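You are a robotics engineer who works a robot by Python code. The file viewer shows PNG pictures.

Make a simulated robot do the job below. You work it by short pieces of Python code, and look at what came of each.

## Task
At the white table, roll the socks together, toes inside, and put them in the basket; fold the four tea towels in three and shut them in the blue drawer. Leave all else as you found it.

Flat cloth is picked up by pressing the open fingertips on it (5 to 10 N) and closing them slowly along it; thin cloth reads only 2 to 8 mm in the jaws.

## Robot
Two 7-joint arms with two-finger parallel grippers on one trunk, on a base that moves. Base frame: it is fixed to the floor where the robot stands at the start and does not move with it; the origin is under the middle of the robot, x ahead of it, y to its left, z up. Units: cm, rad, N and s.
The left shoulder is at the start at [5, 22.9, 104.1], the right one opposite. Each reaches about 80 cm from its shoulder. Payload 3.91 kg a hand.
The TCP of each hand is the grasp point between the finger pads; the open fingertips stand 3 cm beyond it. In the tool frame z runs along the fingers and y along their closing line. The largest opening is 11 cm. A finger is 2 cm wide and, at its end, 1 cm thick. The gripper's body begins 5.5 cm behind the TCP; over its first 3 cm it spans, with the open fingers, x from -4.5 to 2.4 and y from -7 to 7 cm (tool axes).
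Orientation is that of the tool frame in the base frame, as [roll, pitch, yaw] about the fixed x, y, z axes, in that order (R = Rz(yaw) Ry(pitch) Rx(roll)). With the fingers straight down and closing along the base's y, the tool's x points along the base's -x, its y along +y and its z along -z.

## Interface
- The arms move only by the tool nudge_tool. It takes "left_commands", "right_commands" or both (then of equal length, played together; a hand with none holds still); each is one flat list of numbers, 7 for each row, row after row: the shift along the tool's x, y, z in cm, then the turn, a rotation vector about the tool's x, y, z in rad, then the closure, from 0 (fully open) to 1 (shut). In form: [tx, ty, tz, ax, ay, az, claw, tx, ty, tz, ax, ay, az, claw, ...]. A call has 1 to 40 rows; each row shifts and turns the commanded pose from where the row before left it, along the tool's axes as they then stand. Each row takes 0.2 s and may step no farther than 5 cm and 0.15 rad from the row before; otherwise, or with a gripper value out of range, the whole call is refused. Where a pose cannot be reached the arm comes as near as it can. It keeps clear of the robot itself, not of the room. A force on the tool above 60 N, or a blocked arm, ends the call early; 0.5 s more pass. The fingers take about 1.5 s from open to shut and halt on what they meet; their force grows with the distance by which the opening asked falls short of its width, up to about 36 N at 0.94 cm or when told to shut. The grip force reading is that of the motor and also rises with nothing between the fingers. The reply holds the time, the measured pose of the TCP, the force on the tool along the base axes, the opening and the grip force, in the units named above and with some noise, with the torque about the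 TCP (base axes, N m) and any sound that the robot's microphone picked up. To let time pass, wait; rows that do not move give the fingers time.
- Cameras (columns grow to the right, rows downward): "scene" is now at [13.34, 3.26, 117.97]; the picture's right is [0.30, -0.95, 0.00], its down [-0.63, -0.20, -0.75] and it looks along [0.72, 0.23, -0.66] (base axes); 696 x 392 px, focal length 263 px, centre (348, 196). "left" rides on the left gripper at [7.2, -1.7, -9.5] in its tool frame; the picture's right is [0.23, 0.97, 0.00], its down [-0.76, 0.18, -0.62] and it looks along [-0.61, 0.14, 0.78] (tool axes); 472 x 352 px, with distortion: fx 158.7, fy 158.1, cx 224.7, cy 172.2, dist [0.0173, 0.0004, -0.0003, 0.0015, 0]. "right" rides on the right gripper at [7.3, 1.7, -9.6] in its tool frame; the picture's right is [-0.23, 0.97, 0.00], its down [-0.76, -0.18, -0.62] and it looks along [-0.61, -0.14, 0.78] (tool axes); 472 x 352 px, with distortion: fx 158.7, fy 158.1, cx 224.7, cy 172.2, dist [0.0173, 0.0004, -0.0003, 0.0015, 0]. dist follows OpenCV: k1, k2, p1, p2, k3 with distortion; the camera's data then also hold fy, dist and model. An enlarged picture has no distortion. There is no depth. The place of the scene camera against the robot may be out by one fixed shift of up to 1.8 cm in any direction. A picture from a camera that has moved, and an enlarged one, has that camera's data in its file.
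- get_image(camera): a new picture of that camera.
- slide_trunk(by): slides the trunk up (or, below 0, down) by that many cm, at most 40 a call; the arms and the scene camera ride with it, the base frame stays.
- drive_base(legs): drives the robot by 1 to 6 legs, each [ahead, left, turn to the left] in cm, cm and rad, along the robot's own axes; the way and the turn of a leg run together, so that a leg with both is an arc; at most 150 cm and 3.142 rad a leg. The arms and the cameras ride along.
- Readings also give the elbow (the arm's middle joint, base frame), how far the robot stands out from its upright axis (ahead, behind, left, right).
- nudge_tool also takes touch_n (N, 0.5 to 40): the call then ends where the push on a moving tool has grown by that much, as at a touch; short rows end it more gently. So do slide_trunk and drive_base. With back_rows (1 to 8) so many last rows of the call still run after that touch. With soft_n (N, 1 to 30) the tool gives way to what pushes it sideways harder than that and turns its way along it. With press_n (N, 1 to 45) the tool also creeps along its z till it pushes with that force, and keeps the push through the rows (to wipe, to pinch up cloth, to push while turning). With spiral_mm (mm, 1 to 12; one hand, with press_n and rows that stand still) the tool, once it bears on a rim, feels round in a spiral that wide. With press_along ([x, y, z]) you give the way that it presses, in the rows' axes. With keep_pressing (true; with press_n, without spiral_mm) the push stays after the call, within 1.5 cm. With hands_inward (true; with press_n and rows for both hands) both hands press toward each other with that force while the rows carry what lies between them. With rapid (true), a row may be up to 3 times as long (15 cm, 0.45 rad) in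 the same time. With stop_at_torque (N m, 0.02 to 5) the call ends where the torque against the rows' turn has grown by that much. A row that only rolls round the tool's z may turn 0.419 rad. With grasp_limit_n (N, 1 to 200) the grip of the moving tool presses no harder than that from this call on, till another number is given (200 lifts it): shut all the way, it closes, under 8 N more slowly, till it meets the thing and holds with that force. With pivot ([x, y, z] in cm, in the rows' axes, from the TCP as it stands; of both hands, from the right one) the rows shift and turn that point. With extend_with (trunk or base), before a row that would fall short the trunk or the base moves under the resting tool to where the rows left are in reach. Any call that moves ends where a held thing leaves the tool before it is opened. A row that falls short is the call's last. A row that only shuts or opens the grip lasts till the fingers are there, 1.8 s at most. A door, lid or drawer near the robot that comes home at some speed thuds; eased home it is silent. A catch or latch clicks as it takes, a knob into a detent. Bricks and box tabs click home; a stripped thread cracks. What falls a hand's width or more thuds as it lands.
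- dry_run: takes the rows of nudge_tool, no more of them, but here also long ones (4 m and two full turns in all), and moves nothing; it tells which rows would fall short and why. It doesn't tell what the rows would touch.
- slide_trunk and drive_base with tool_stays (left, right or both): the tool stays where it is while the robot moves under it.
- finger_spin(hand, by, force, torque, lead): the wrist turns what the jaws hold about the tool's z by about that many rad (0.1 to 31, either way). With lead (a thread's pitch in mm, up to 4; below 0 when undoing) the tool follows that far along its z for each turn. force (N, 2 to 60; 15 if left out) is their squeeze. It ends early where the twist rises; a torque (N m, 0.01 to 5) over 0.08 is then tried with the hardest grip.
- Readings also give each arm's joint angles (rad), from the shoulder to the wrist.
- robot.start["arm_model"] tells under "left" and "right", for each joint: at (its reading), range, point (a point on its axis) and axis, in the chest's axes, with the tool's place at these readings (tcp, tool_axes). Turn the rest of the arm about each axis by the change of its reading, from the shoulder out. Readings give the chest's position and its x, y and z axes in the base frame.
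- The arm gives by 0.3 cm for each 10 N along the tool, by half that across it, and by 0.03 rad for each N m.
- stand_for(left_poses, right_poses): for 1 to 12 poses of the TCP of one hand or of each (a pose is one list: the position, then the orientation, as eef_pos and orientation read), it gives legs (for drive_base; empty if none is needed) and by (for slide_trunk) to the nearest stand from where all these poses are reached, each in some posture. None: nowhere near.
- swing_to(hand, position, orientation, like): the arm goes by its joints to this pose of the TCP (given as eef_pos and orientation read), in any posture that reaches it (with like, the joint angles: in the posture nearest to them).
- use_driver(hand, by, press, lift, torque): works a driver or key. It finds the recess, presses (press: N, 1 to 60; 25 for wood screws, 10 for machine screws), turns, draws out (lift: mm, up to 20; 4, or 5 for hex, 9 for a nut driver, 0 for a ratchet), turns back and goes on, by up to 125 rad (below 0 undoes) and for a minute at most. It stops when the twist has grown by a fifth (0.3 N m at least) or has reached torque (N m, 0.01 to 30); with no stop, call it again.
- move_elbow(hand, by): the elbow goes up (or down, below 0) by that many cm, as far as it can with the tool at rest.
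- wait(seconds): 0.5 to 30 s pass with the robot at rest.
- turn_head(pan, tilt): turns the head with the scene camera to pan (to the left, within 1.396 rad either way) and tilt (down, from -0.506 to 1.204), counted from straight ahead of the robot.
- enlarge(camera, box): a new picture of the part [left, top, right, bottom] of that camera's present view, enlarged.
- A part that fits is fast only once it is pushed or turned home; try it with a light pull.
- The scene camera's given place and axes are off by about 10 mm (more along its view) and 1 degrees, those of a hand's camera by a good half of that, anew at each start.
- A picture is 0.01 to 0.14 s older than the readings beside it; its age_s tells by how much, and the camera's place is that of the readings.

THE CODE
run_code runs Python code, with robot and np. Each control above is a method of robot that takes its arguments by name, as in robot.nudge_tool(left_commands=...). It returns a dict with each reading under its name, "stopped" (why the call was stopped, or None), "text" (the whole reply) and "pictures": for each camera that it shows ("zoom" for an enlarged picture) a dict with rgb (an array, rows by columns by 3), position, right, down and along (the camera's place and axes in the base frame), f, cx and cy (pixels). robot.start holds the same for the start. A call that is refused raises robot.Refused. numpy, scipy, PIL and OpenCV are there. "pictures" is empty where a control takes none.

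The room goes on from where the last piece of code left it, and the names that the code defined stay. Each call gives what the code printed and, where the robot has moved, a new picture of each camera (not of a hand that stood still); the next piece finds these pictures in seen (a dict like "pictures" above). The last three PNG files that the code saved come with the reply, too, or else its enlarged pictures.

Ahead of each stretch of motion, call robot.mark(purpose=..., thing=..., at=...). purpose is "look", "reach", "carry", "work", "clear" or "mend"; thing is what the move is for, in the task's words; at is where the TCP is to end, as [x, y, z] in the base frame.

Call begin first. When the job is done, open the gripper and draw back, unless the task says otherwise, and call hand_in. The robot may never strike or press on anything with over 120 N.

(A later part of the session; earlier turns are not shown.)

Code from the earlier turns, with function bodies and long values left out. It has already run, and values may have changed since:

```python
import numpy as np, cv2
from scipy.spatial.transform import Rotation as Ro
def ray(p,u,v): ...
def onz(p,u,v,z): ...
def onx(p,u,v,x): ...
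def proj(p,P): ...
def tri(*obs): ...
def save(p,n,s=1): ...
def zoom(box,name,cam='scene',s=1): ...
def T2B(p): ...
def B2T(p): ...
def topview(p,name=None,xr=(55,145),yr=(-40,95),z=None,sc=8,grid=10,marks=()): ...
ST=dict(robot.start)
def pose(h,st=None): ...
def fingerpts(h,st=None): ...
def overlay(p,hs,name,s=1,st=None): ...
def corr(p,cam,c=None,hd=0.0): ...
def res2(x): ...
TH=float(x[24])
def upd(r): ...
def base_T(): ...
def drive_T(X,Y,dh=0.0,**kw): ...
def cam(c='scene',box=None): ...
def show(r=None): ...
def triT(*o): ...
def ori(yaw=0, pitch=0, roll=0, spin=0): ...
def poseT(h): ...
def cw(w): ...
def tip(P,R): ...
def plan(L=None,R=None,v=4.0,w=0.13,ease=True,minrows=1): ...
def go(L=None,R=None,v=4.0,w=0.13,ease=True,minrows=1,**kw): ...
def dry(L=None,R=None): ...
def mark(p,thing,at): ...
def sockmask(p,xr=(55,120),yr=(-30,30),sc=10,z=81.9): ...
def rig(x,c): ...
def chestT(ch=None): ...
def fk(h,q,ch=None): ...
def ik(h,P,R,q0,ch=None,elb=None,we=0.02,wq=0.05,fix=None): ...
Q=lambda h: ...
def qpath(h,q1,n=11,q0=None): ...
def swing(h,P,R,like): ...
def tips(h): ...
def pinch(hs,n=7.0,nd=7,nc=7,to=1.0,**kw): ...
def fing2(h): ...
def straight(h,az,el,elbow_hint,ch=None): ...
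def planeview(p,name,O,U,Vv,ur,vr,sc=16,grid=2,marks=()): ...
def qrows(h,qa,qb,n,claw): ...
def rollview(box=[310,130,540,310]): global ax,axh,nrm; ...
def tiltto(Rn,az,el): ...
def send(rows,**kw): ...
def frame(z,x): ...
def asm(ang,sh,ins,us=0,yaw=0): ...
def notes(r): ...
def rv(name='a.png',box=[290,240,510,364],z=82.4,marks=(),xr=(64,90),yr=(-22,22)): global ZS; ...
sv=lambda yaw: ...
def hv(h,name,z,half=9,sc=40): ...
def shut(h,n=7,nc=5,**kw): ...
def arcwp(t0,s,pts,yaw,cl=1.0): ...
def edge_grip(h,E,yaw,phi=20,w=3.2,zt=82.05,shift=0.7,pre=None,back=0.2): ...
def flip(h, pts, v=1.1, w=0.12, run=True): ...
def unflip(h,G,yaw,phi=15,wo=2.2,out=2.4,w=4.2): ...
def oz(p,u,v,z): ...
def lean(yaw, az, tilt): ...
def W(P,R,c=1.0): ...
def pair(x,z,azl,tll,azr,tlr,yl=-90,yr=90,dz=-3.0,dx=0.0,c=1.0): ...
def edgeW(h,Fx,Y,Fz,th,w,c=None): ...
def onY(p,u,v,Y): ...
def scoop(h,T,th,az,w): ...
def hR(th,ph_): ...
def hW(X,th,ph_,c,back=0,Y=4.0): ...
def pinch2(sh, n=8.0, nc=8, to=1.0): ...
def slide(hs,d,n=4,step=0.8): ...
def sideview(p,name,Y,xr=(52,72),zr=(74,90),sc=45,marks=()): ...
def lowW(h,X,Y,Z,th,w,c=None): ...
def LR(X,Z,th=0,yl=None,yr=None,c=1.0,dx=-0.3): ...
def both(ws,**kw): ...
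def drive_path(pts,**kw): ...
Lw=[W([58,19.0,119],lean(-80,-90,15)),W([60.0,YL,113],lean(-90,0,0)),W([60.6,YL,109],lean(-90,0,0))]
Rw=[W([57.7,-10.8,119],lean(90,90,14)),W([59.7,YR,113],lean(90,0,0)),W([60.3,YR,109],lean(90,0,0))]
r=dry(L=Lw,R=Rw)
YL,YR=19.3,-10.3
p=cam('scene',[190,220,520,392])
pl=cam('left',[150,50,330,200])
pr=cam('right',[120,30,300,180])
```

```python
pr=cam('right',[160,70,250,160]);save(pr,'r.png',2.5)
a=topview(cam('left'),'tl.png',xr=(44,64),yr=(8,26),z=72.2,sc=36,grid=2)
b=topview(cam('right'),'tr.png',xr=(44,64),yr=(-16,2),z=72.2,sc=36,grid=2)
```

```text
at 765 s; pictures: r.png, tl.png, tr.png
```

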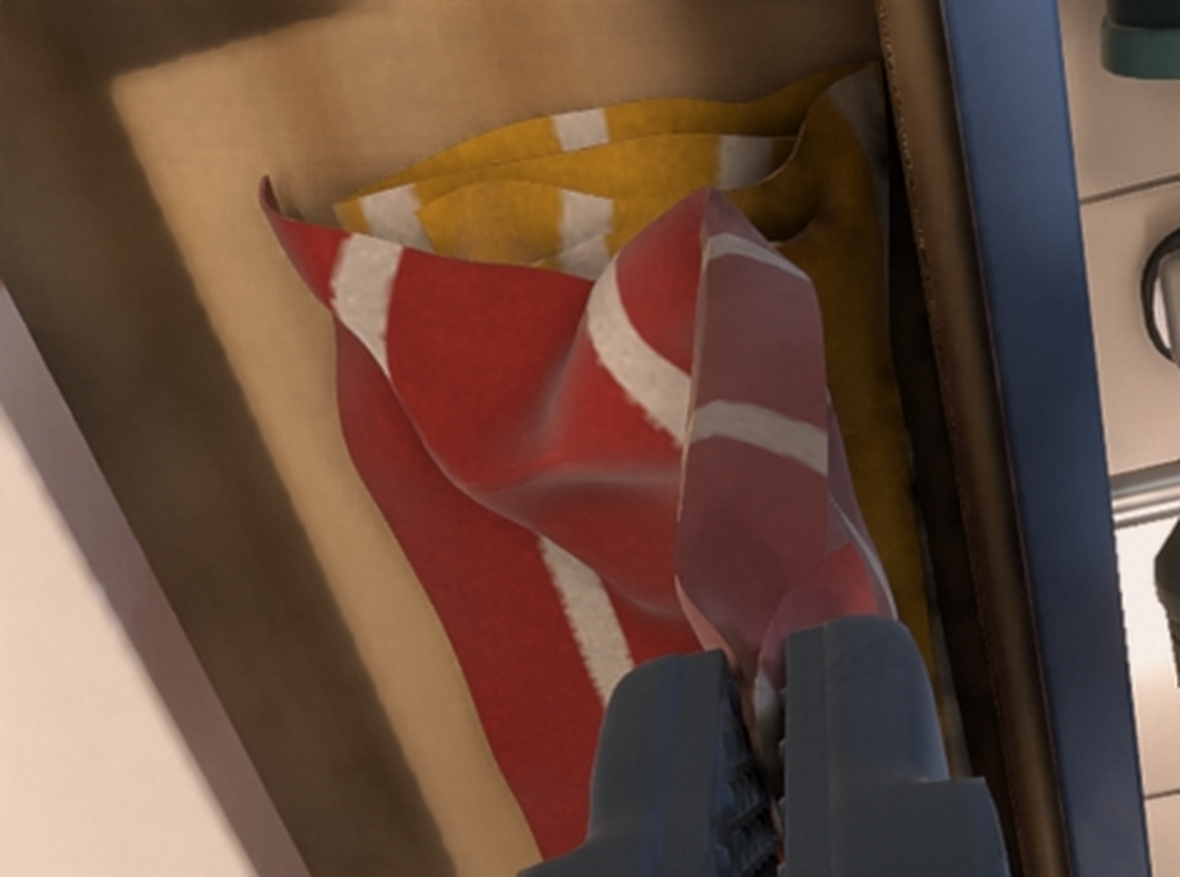

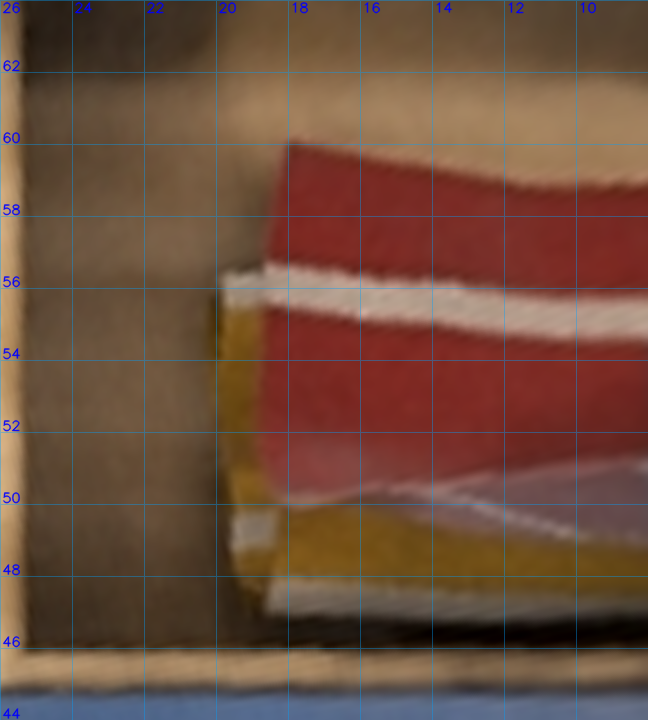

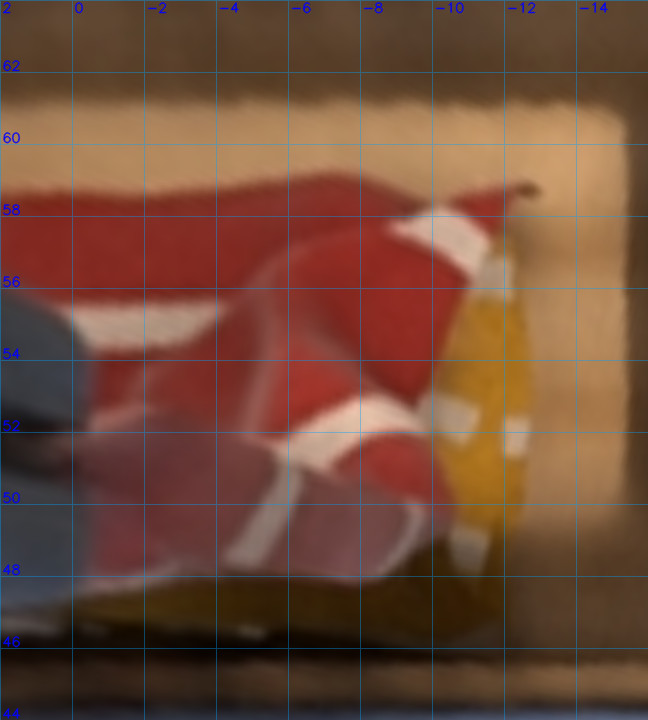

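```python
pl=cam('left',[190,85,290,160]);save(pl,'l.png',2.5)
ps=cam('scene',[250,285,330,345]);save(ps,'s.png',2)
```

```text
at 765 s; pictures: l.png, s.png
```

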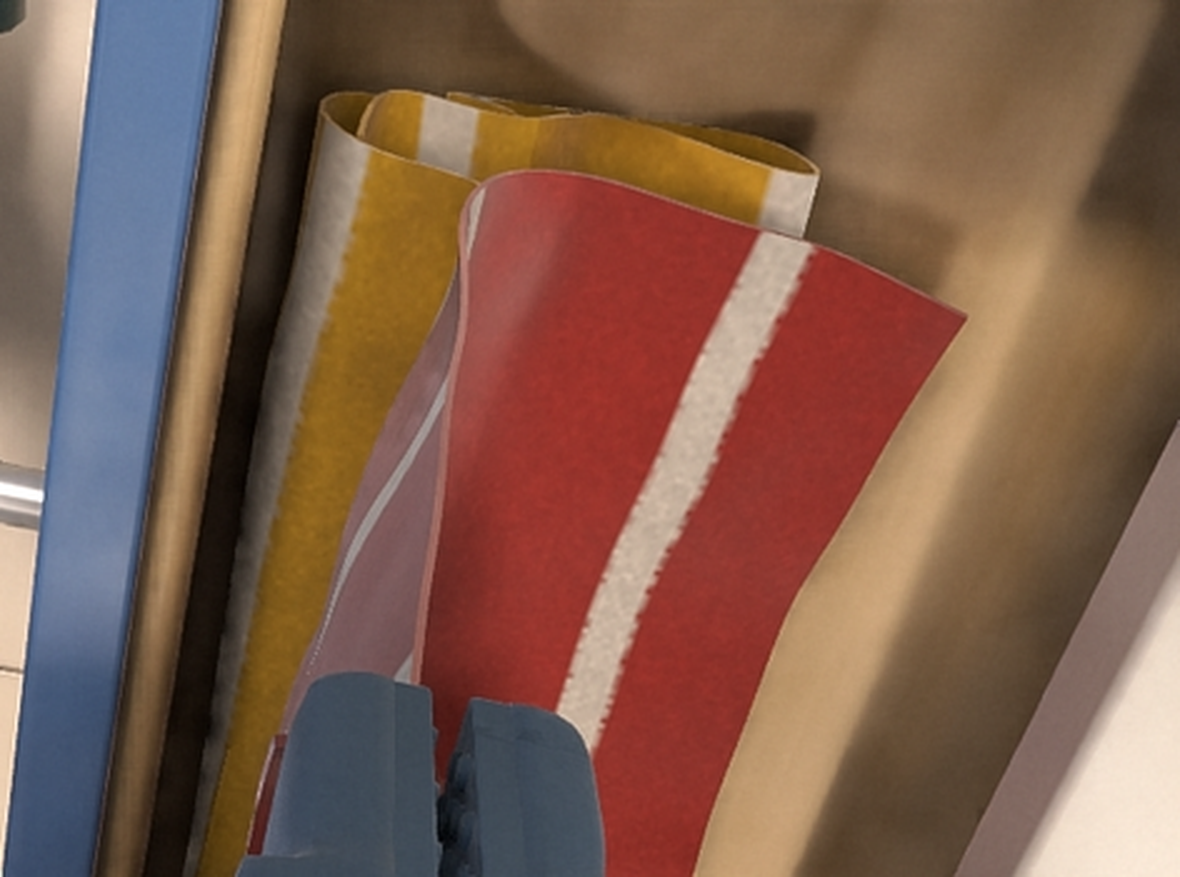

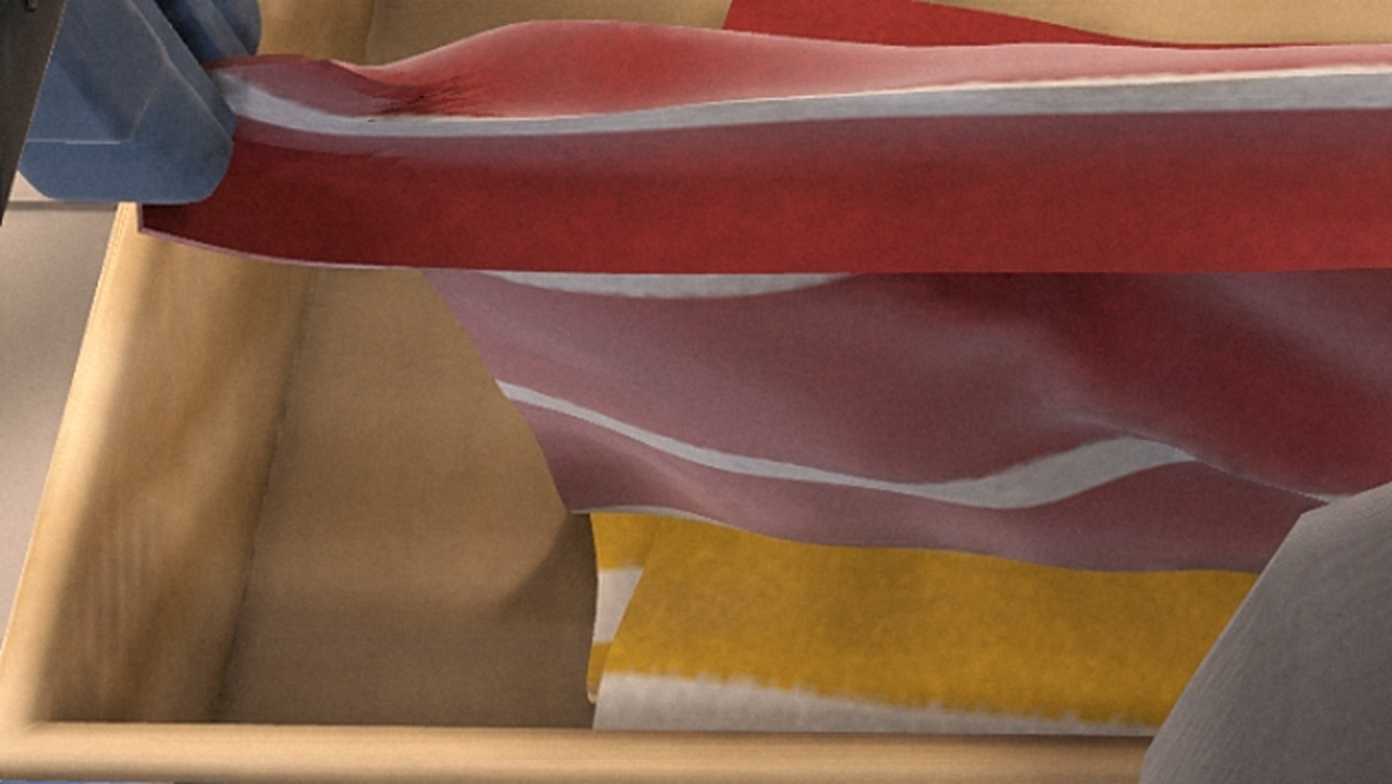

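```python
print(triT((ps,572/2,511/2),(pl,478/2.5,190/2.5)))
print(oz(pl,966/2.5,318/2.5,71.5),oz(pl,787/2.5,238/2.5,71.8))
```

```text
(array([49.81, 19.01, 76.06]), array([0.03, 0.03]))
[60.5 17.8 71.5] [56.3 18.5 71.8]
at 765 s; pictures: none, as the robot has not moved
```

```python
print('L stripe3',onY(ps,500/2,385/2,19.2),onY(ps,500/2,385/2,19.8))
p2=cam('scene',[380,285,460,345]);save(p2,'s2.png',2)
print('R s12',triT((pr,600/2.5,283/2.5),(pr,600/2.5,283/2.5)) if False else '')
pl2=cam('left',[195,100,255,160]);save(pl2,'l.png',2)
```

```text
L stripe3 [50.28 19.2  80.89] [50.95 19.8  78.72]
R s12
at 765 s; pictures: s2.png, l.png
```

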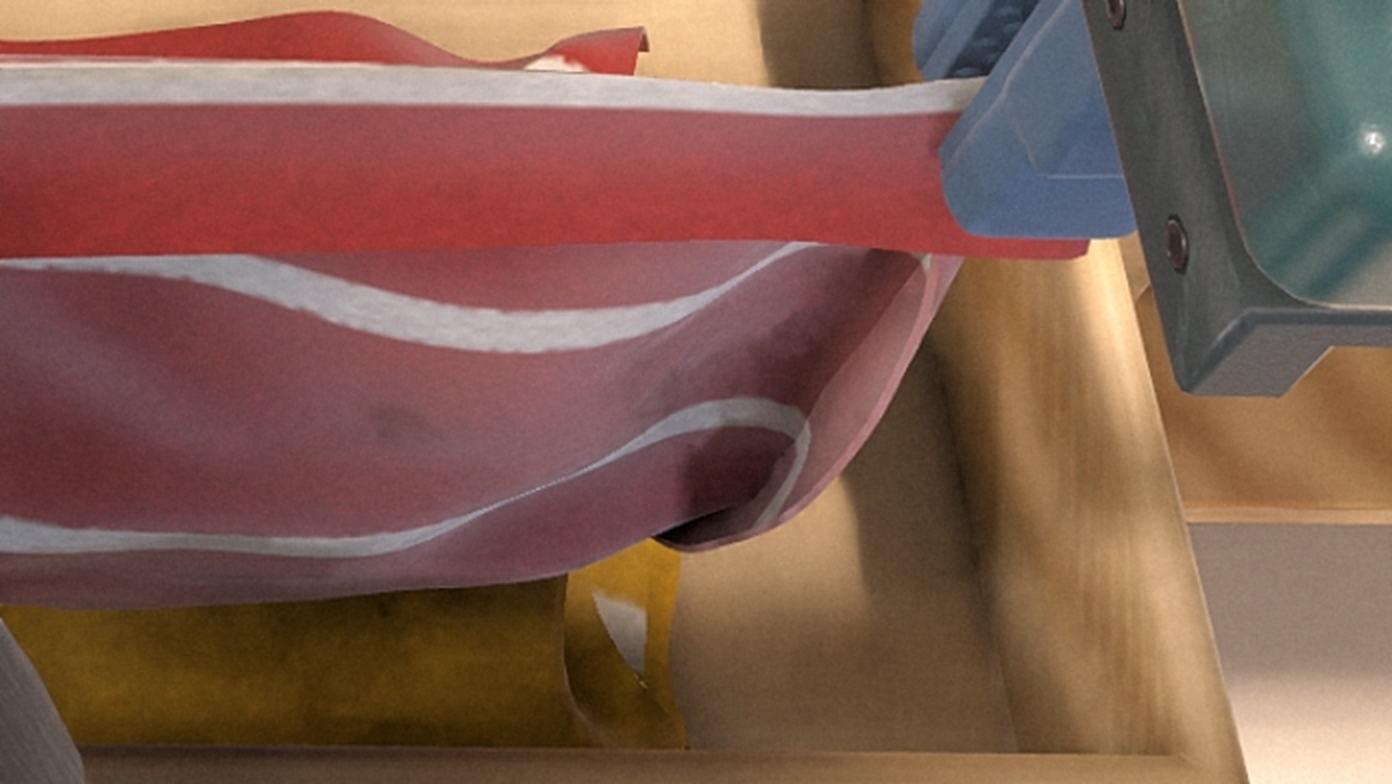

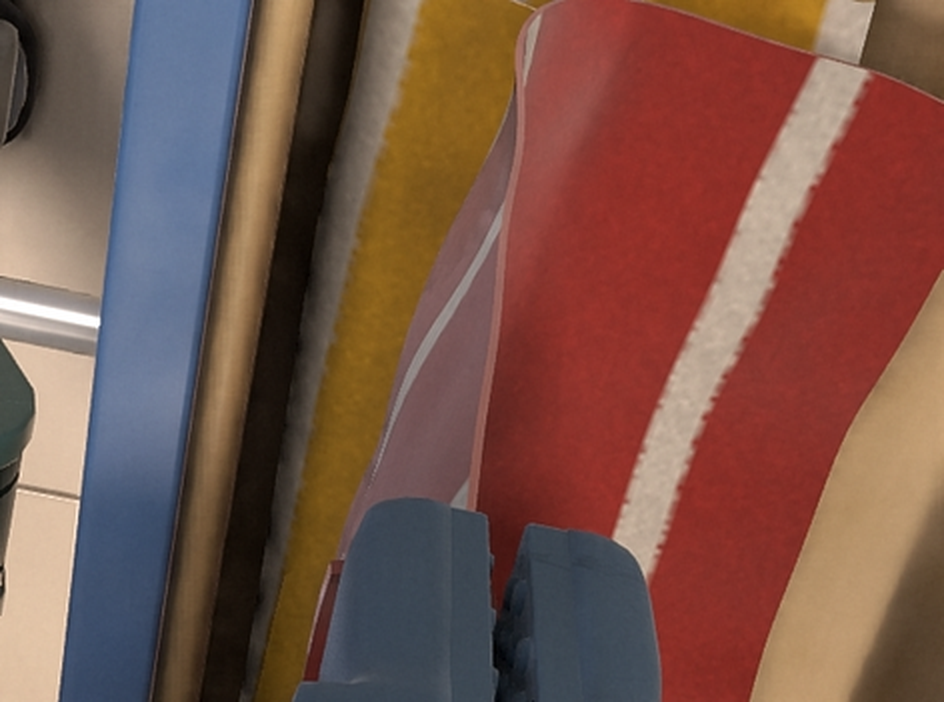

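```python
print(triT((ps,500/2,385/2),(pl2,501/2,205/2)))
print(triT((ps,572/2,511/2),(pl2,538/2,22/2)),triT((ps,572/2,511/2),(pl2,528/2,70/2)))
print(triT((ps,450/2,265/2),(pl2,468/2,487/2)))
print(triT((p2,765/2,522/2),(pr,808/2.5,275/2.5)),triT((p2,930/2,262/2),(pr,828/2.5,455/2.5)))
```

```text
(array([49.24, 18.38, 83.96]), array([0.11, 0.11]))
(array([49.84, 18.97, 76.14]), array([0.02, 0.02])) (array([49.59, 18.59, 77.53]), array([0.15, 0.15]))
(array([48.79, 17.44, 90.58]), array([0.02, 0.02]))
(array([ 48.03, -10.27,  81.1 ]), array([0.57, 0.57])) (array([ 48.13, -10.46,  90.72]), array([0.89, 0.89]))
at 765 s; pictures: none, as the robot has not moved
```

```python
def LZ(X,Z,dz,c=1.0,dx=-0.3,dl=0):
    return W([X+dl,YL,Z+dz],lean(-90,0,0),c),W([X+dx,YR,Z],lean(90,0,0),c)
mark('mend','red tea towel',[59.3,19.3,110])
YL,YR=19.4,-10.0
both([LZ(53,102.5,-1.4),LZ(58,108.5,-2.8),LZ(59.3,110.5,-2.8)],v=1.8)
upd(robot.wait(seconds=0.8))
print(B2T(ST['left_ft_force']),B2T(ST['right_ft_force']))
p=cam('scene',[190,150,520,350]);save(p,'s.png',2);pl=cam('left',[150,50,330,200]);pr=cam('right',[140,30,320,180]);save(np.hstack([pl['rgb'],pr['rgb']]),'h.png',1.5)
```

```text
every row is in reach
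[-0.17 -1.6  -0.1 ] [0.33 2.29 0.1 ]
at 769 s; pictures: scene, right, left, s.png, h.png
```

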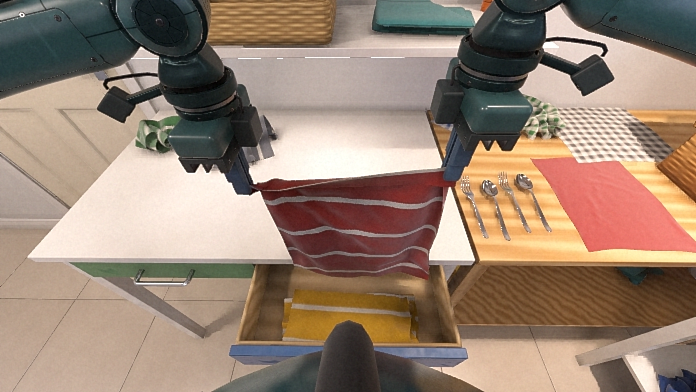

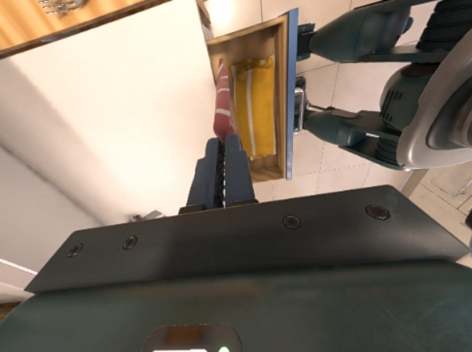

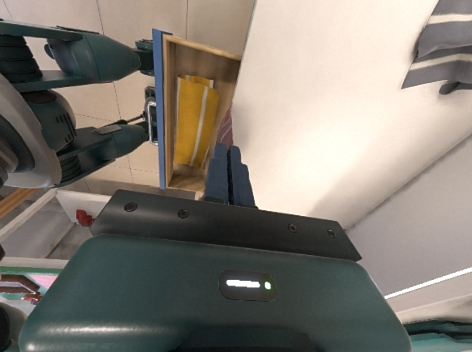

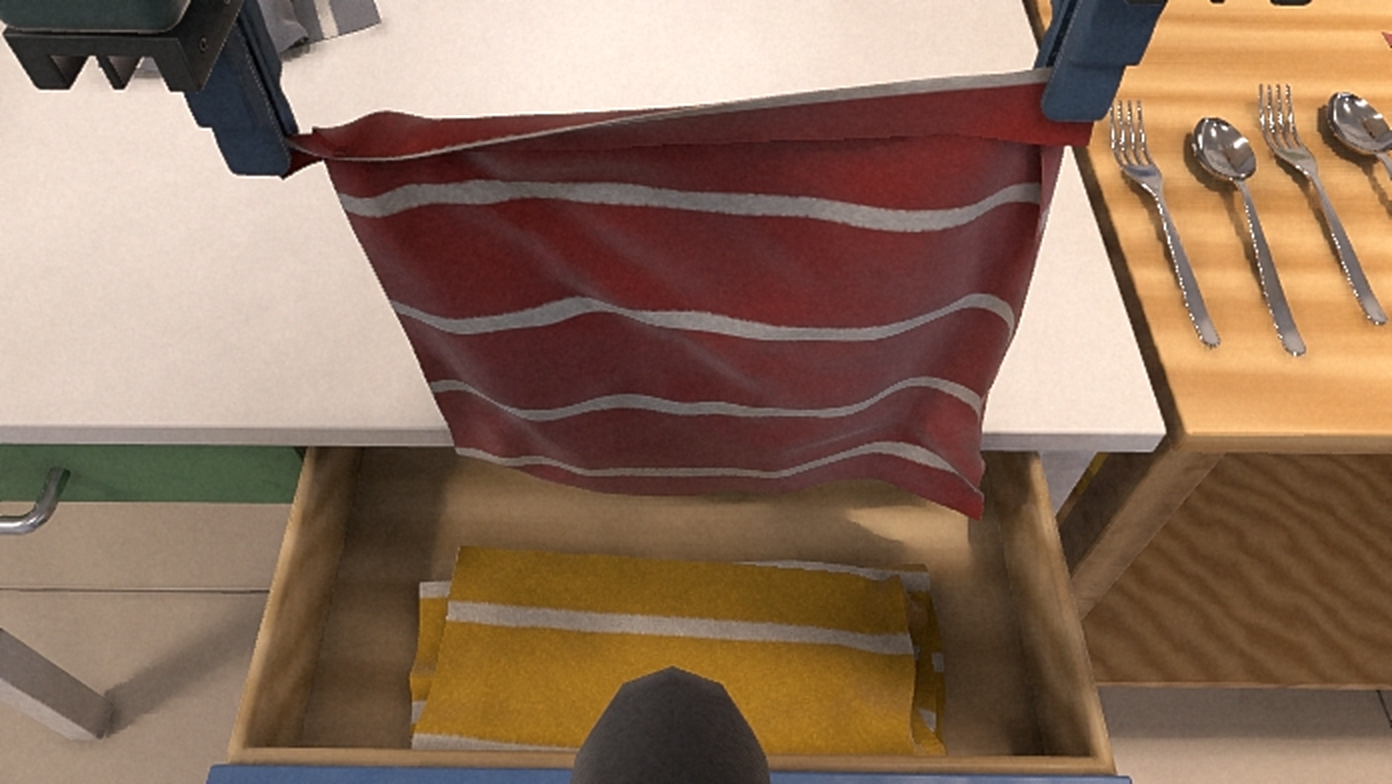

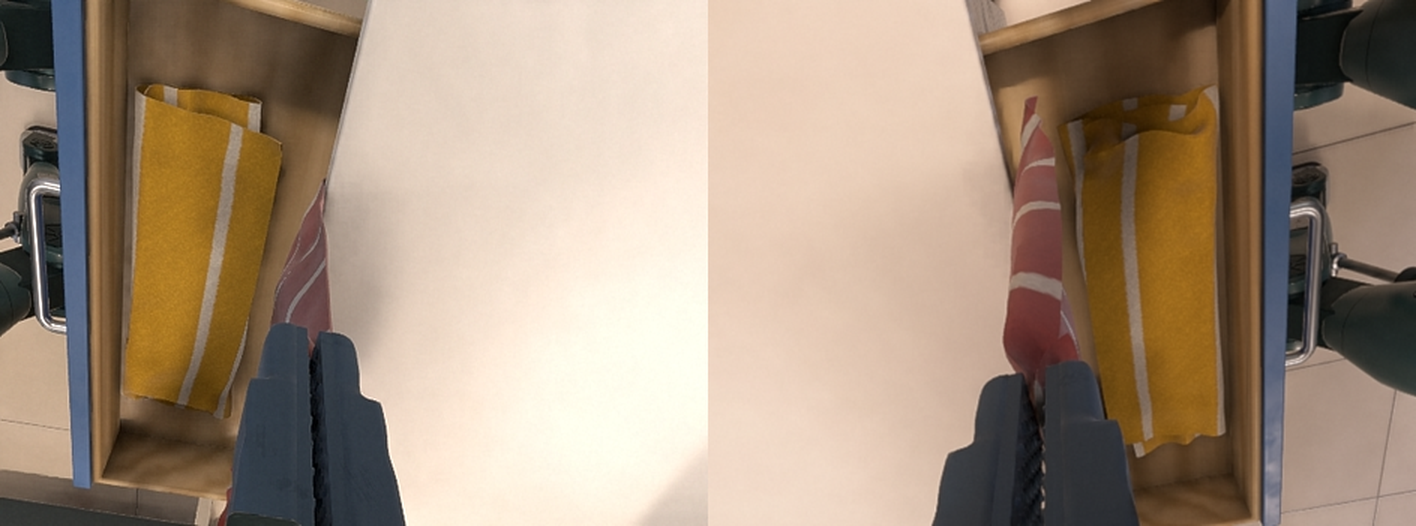

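```python
mark('work','red tea towel',[48,21,97])
def LZ(X,Z,dz,dy=0,c=1.0,dx=-0.3,dl=0):
    return W([X+dl,YL+dy,Z+dz],lean(-90,0,0),c),W([X+dx,YR+dy,Z],lean(90,0,0),c)
both([LZ(60.5,107.8,-2.5,-0.5),LZ(57.3,105.6,-2.5,0.8),LZ(47.8,97.0,-2.5,2.0)],v=1.2)
p=cam('scene',[190,220,520,392]);save(p,'s.png',2);pl=cam('left',[170,70,290,170]);pr=cam('right',[150,60,270,160]);save(np.hstack([pl['rgb'],pr['rgb']]),'h.png',1.5)
```

```text
every row is in reach
at 773 s; pictures: scene, right, left, s.png, h.png
```

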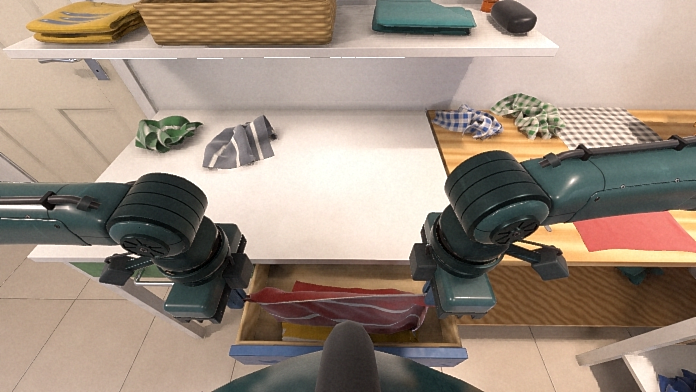

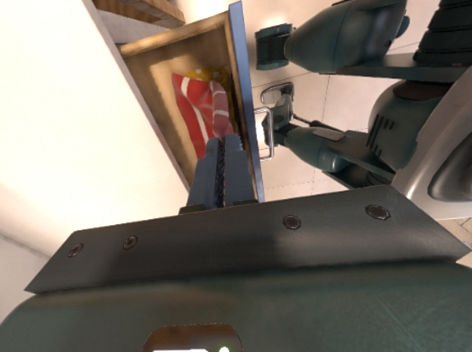

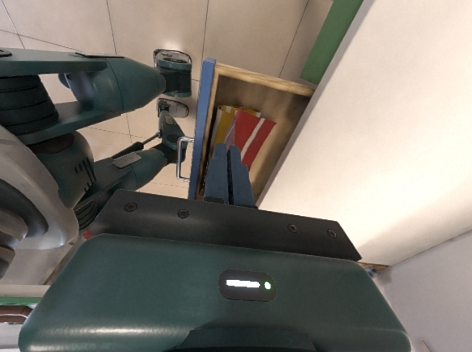

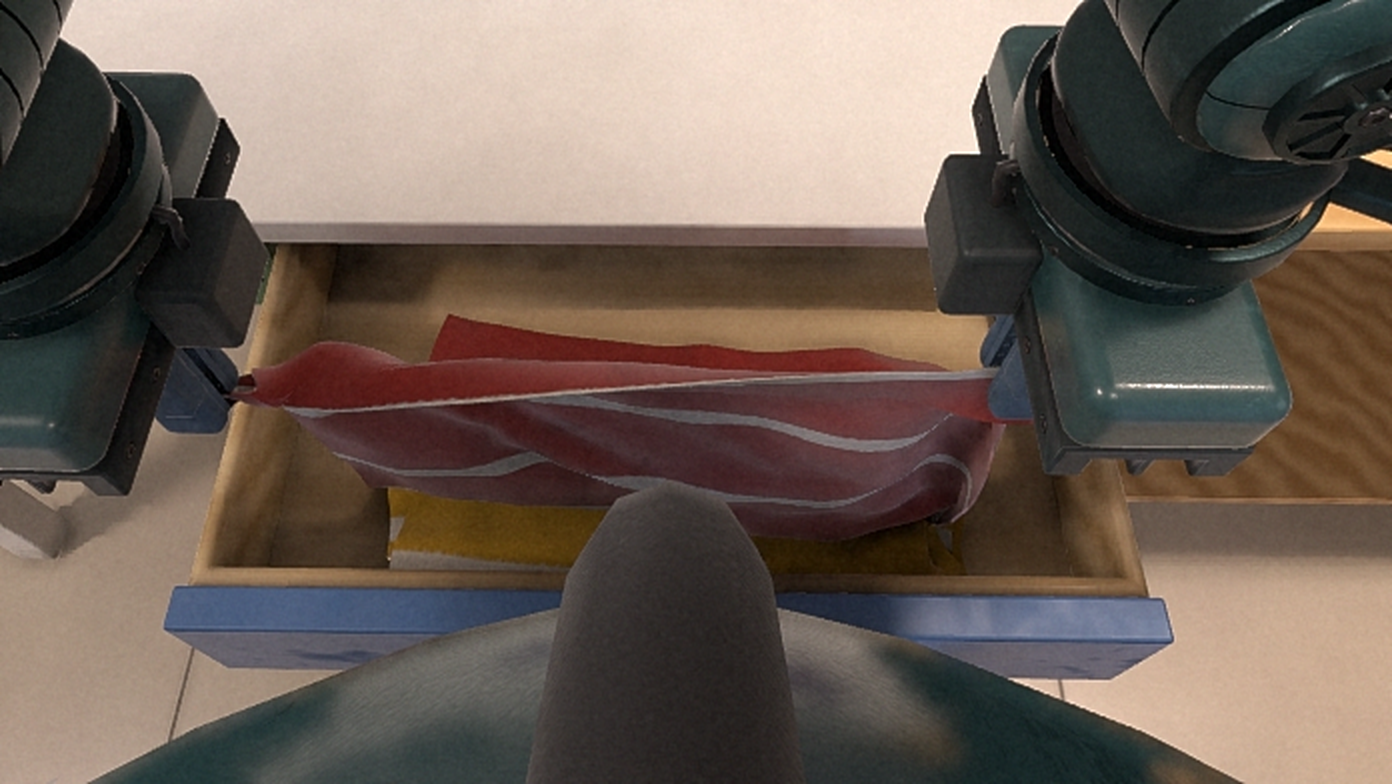

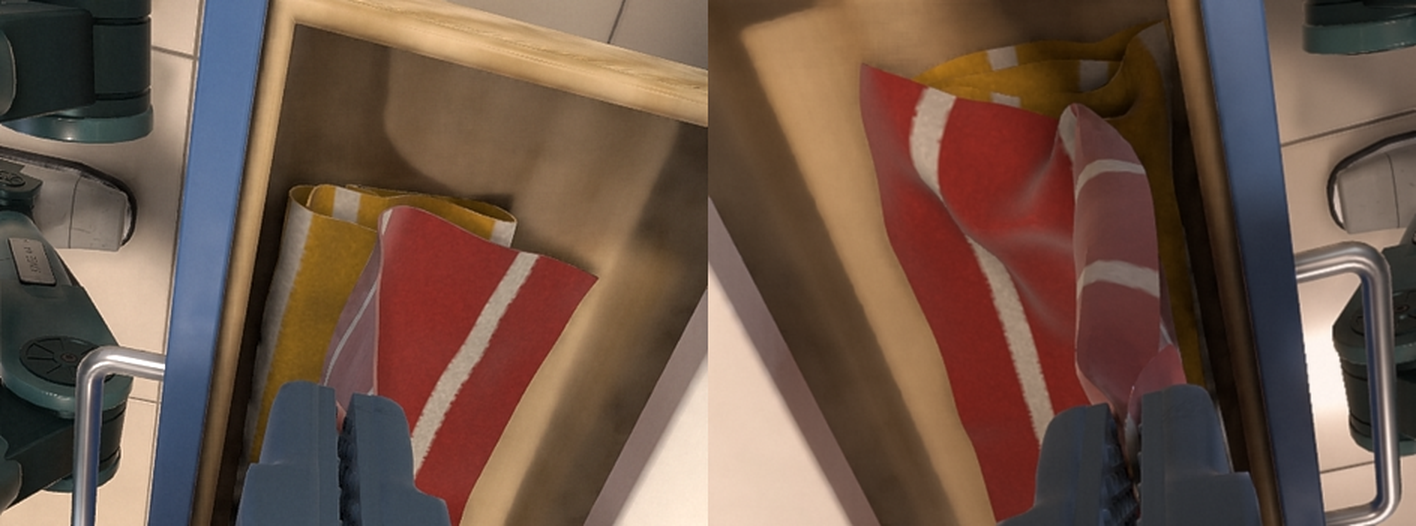

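```python
mark('work','red tea towel',[59,19.8,84])
both([LZ(47.6,95.0,-2.7,1.5,dl=-0.4),LZ(49.2,93.0,-2.7,1.0),LZ(58.7,84.8,-2.7,0),LZ(58.9,84.0,-2.7,0)],v=1.1)
print(B2T(ST['left_ft_force']),B2T(ST['right_ft_force']))
p=cam('scene',[210,230,490,370]);save(p,'s.png',2);pl=cam('left',[100,70,290,220]);pr=cam('right',[170,50,360,200]);save(np.hstack([pl['rgb'],pr['rgb']]),'h.png',1.5)
```

```text
every row is in reach
[-0.09 -0.39 -0.3 ] [0.45 0.61 0.3 ]
at 778 s; pictures: scene, right, left, s.png, h.png
```

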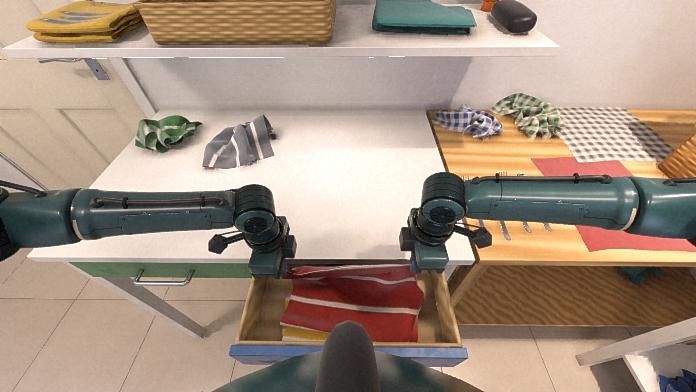

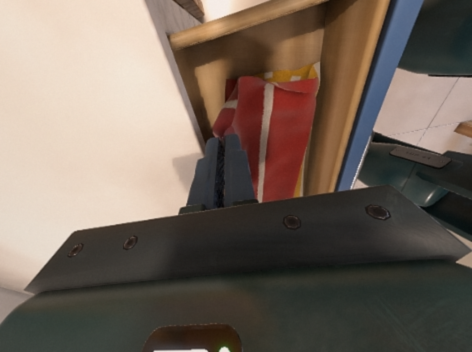

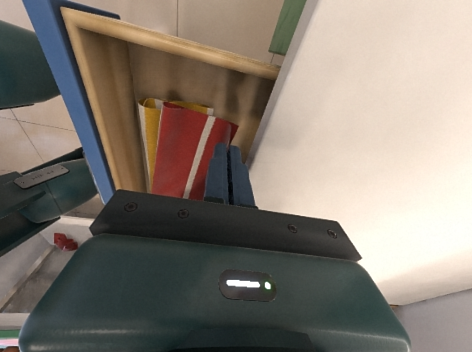

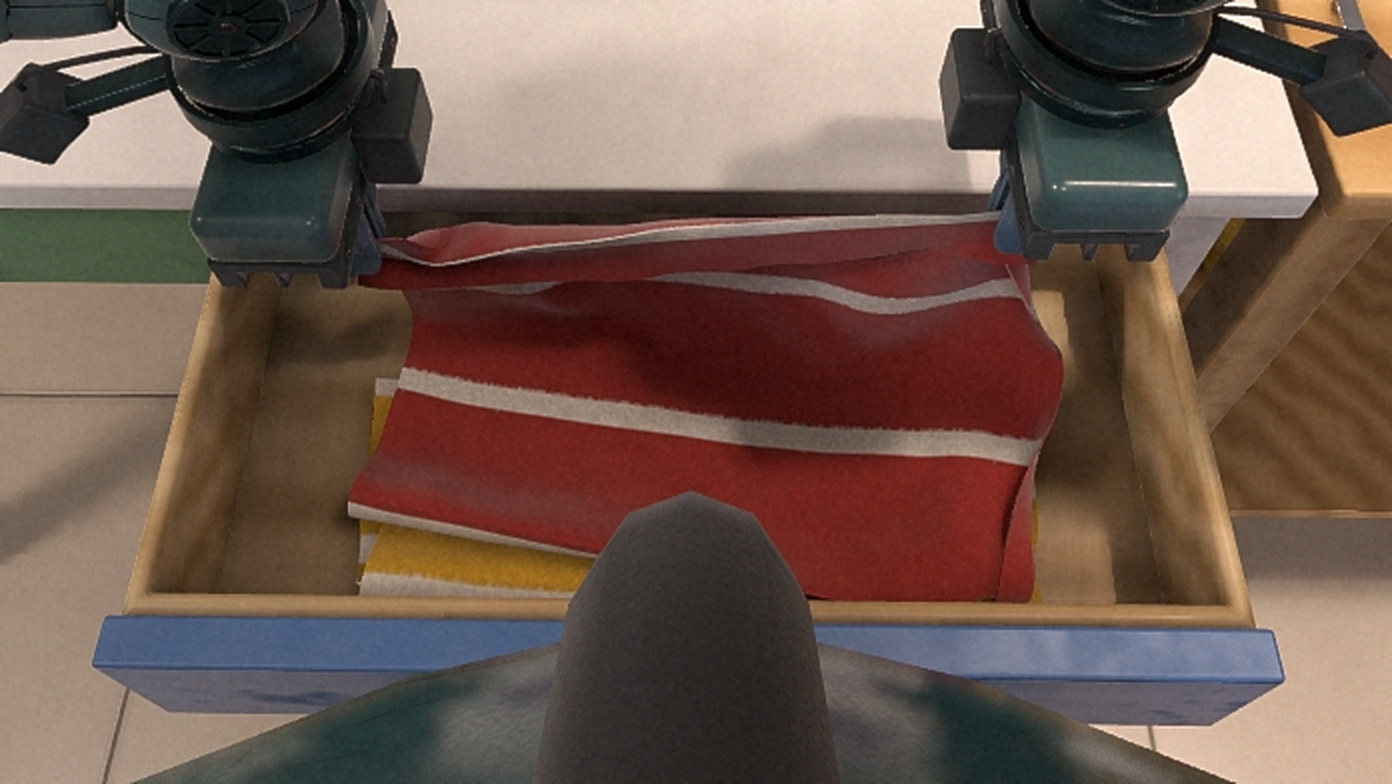

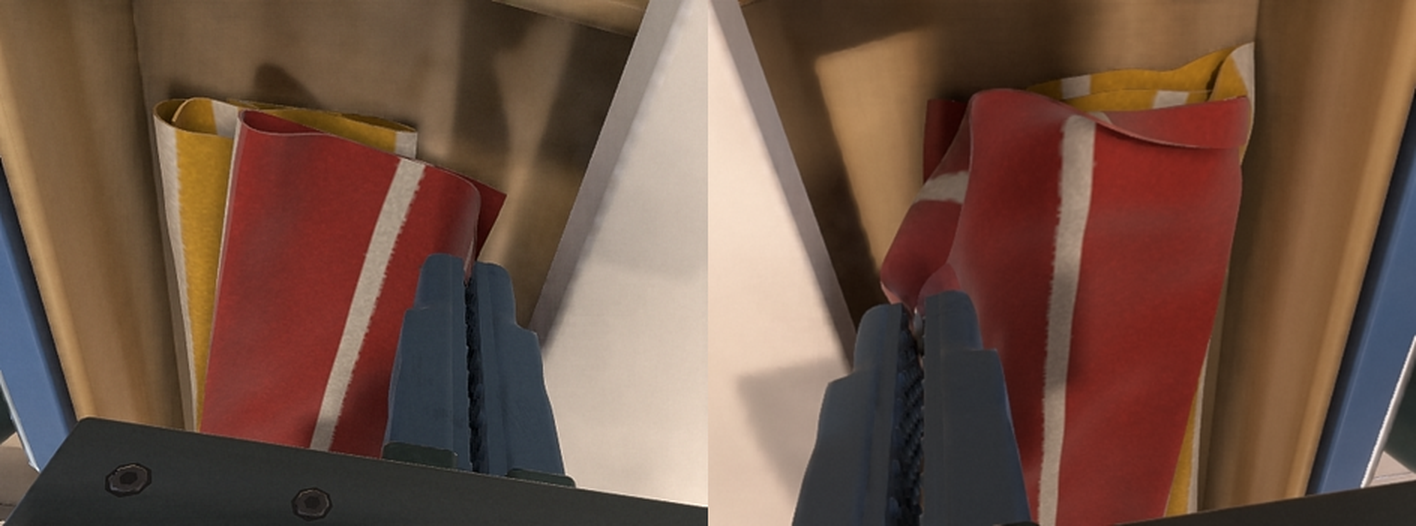

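```python
def P2(l,r,c=1.0): return W(l,lean(-90,0,0),c),W(r,lean(90,0,0),c)
mark('work','red tea towel',[54,19.4,79])
both([P2([59.2,19.3,79.9],[59.0,-10.1,83.0]),P2([58.3,19.3,78.6],[57.5,-10.2,81.2]),P2([53.9,19.3,76.3],[50.9,-10.3,76.8])],v=1.0)
print(B2T(ST['left_ft_force']),B2T(ST['right_ft_force']))
p=cam('scene',[210,230,490,370]);save(p,'s.png',2);pl=cam('left',[140,70,330,220]);pr=cam('right',[110,50,300,200]);save(np.hstack([pl['rgb'],pr['rgb']]),'h.png',1.5)
```

```text
every row is in reach
[-0.01 -0.92 -0.2 ] [0.42 0.93 0.5 ]
at 781 s; pictures: scene, right, left, s.png, h.png
```

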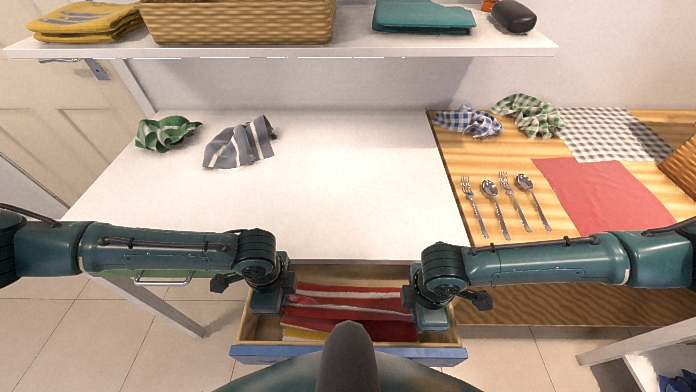

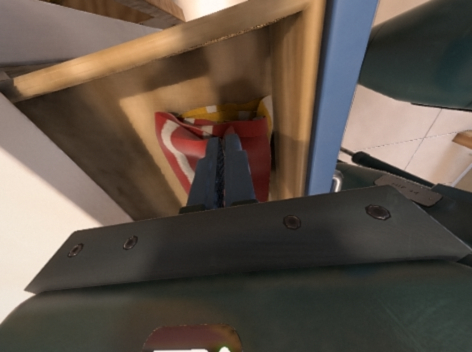

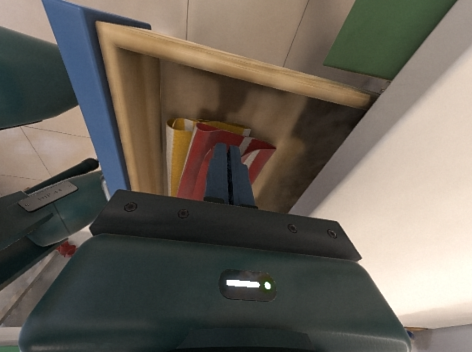

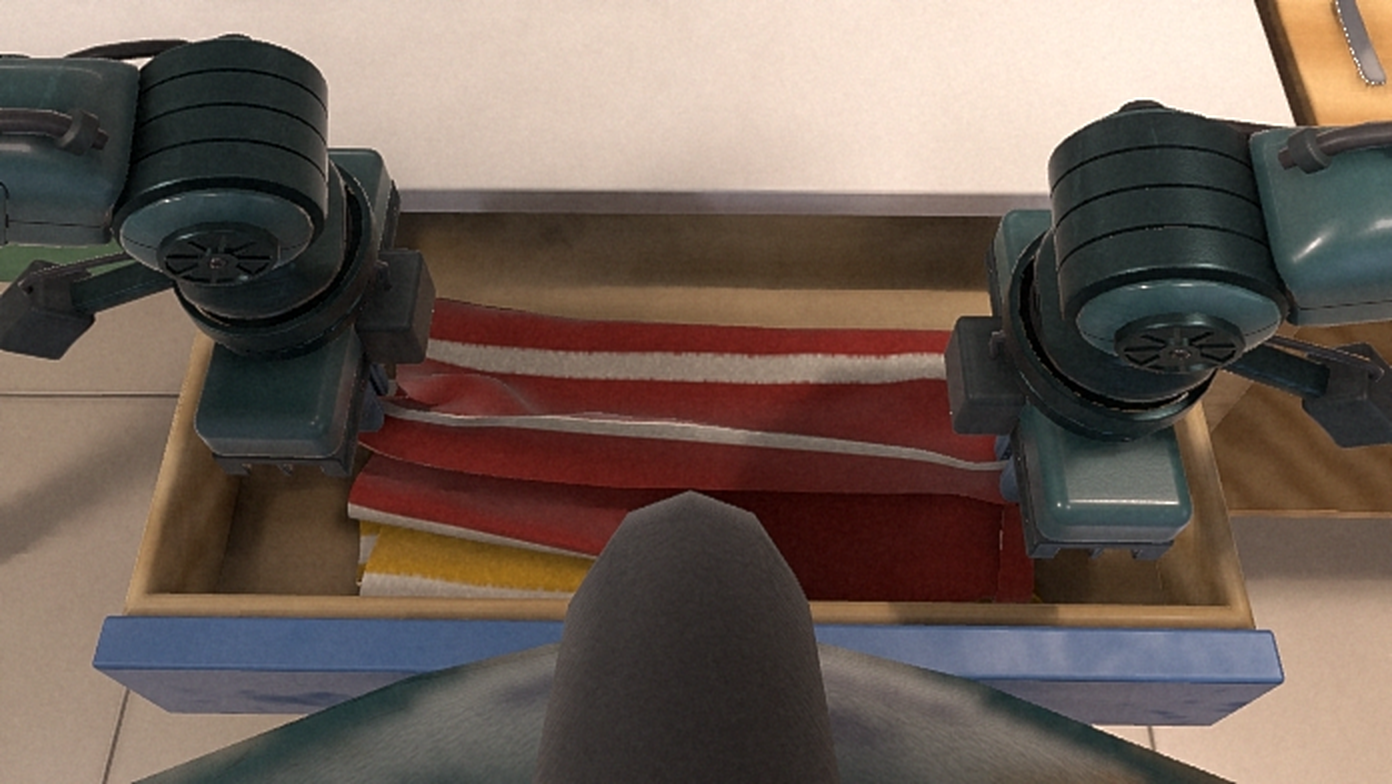

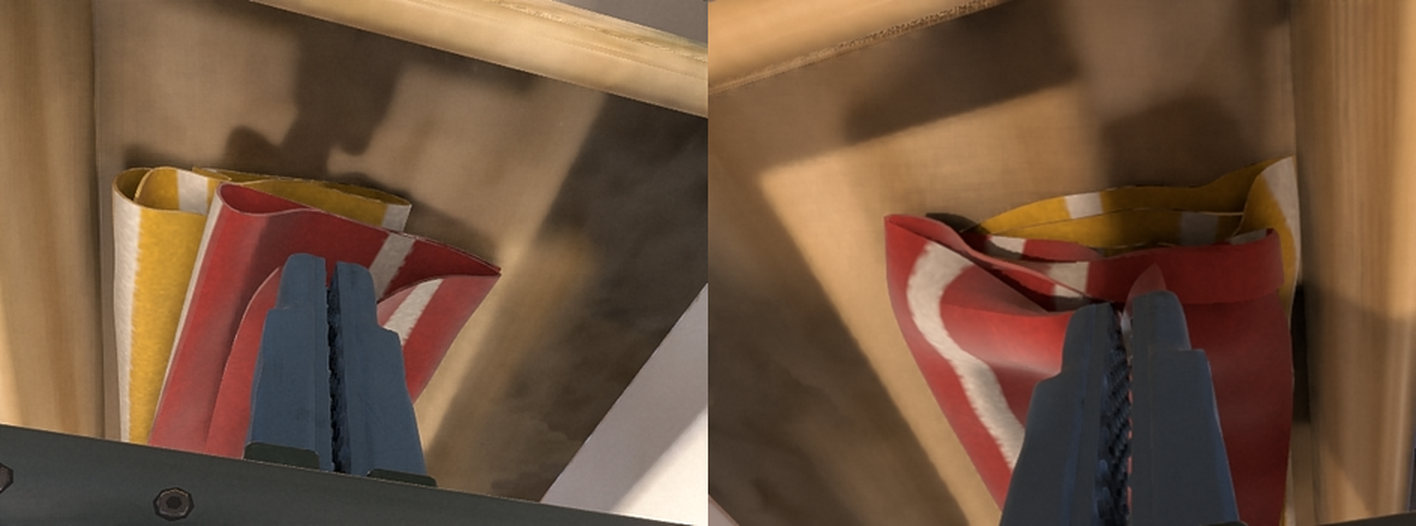

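```python
both([P2([52.7,19.4,75.3],[50.3,-10.2,75.8])],v=0.7)
mark('clear','red tea towel',[53,22,89])
both([P2([52.2,19.5,75.2],[49.9,-10.3,75.6],cw(2.6)),P2([52.1,19.7,75.4],[49.9,-10.5,75.8],cw(2.8))],minrows=4)
both([P2([52.2,20.3,79],[50.0,-11,79],cw(2.8)),P2([54,24,88],[53,-15,88],cw(2.8))],v=2.2)
p=cam('scene',[230,260,470,360]);save(p,'s.png',2);pl=cam('left',[140,70,330,220]);pr=cam('right',[110,50,300,200]);save(np.hstack([pl['rgb'],pr['rgb']]),'h.png',1.5)
topview(p,'t.png',xr=(42,66),yr=(-20,30),z=73,sc=24,grid=2)
```

```text
every row is in reach
every row is in reach
every row is in reach
at 785 s; pictures: scene, right, left, s.png, h.png, t.png
```

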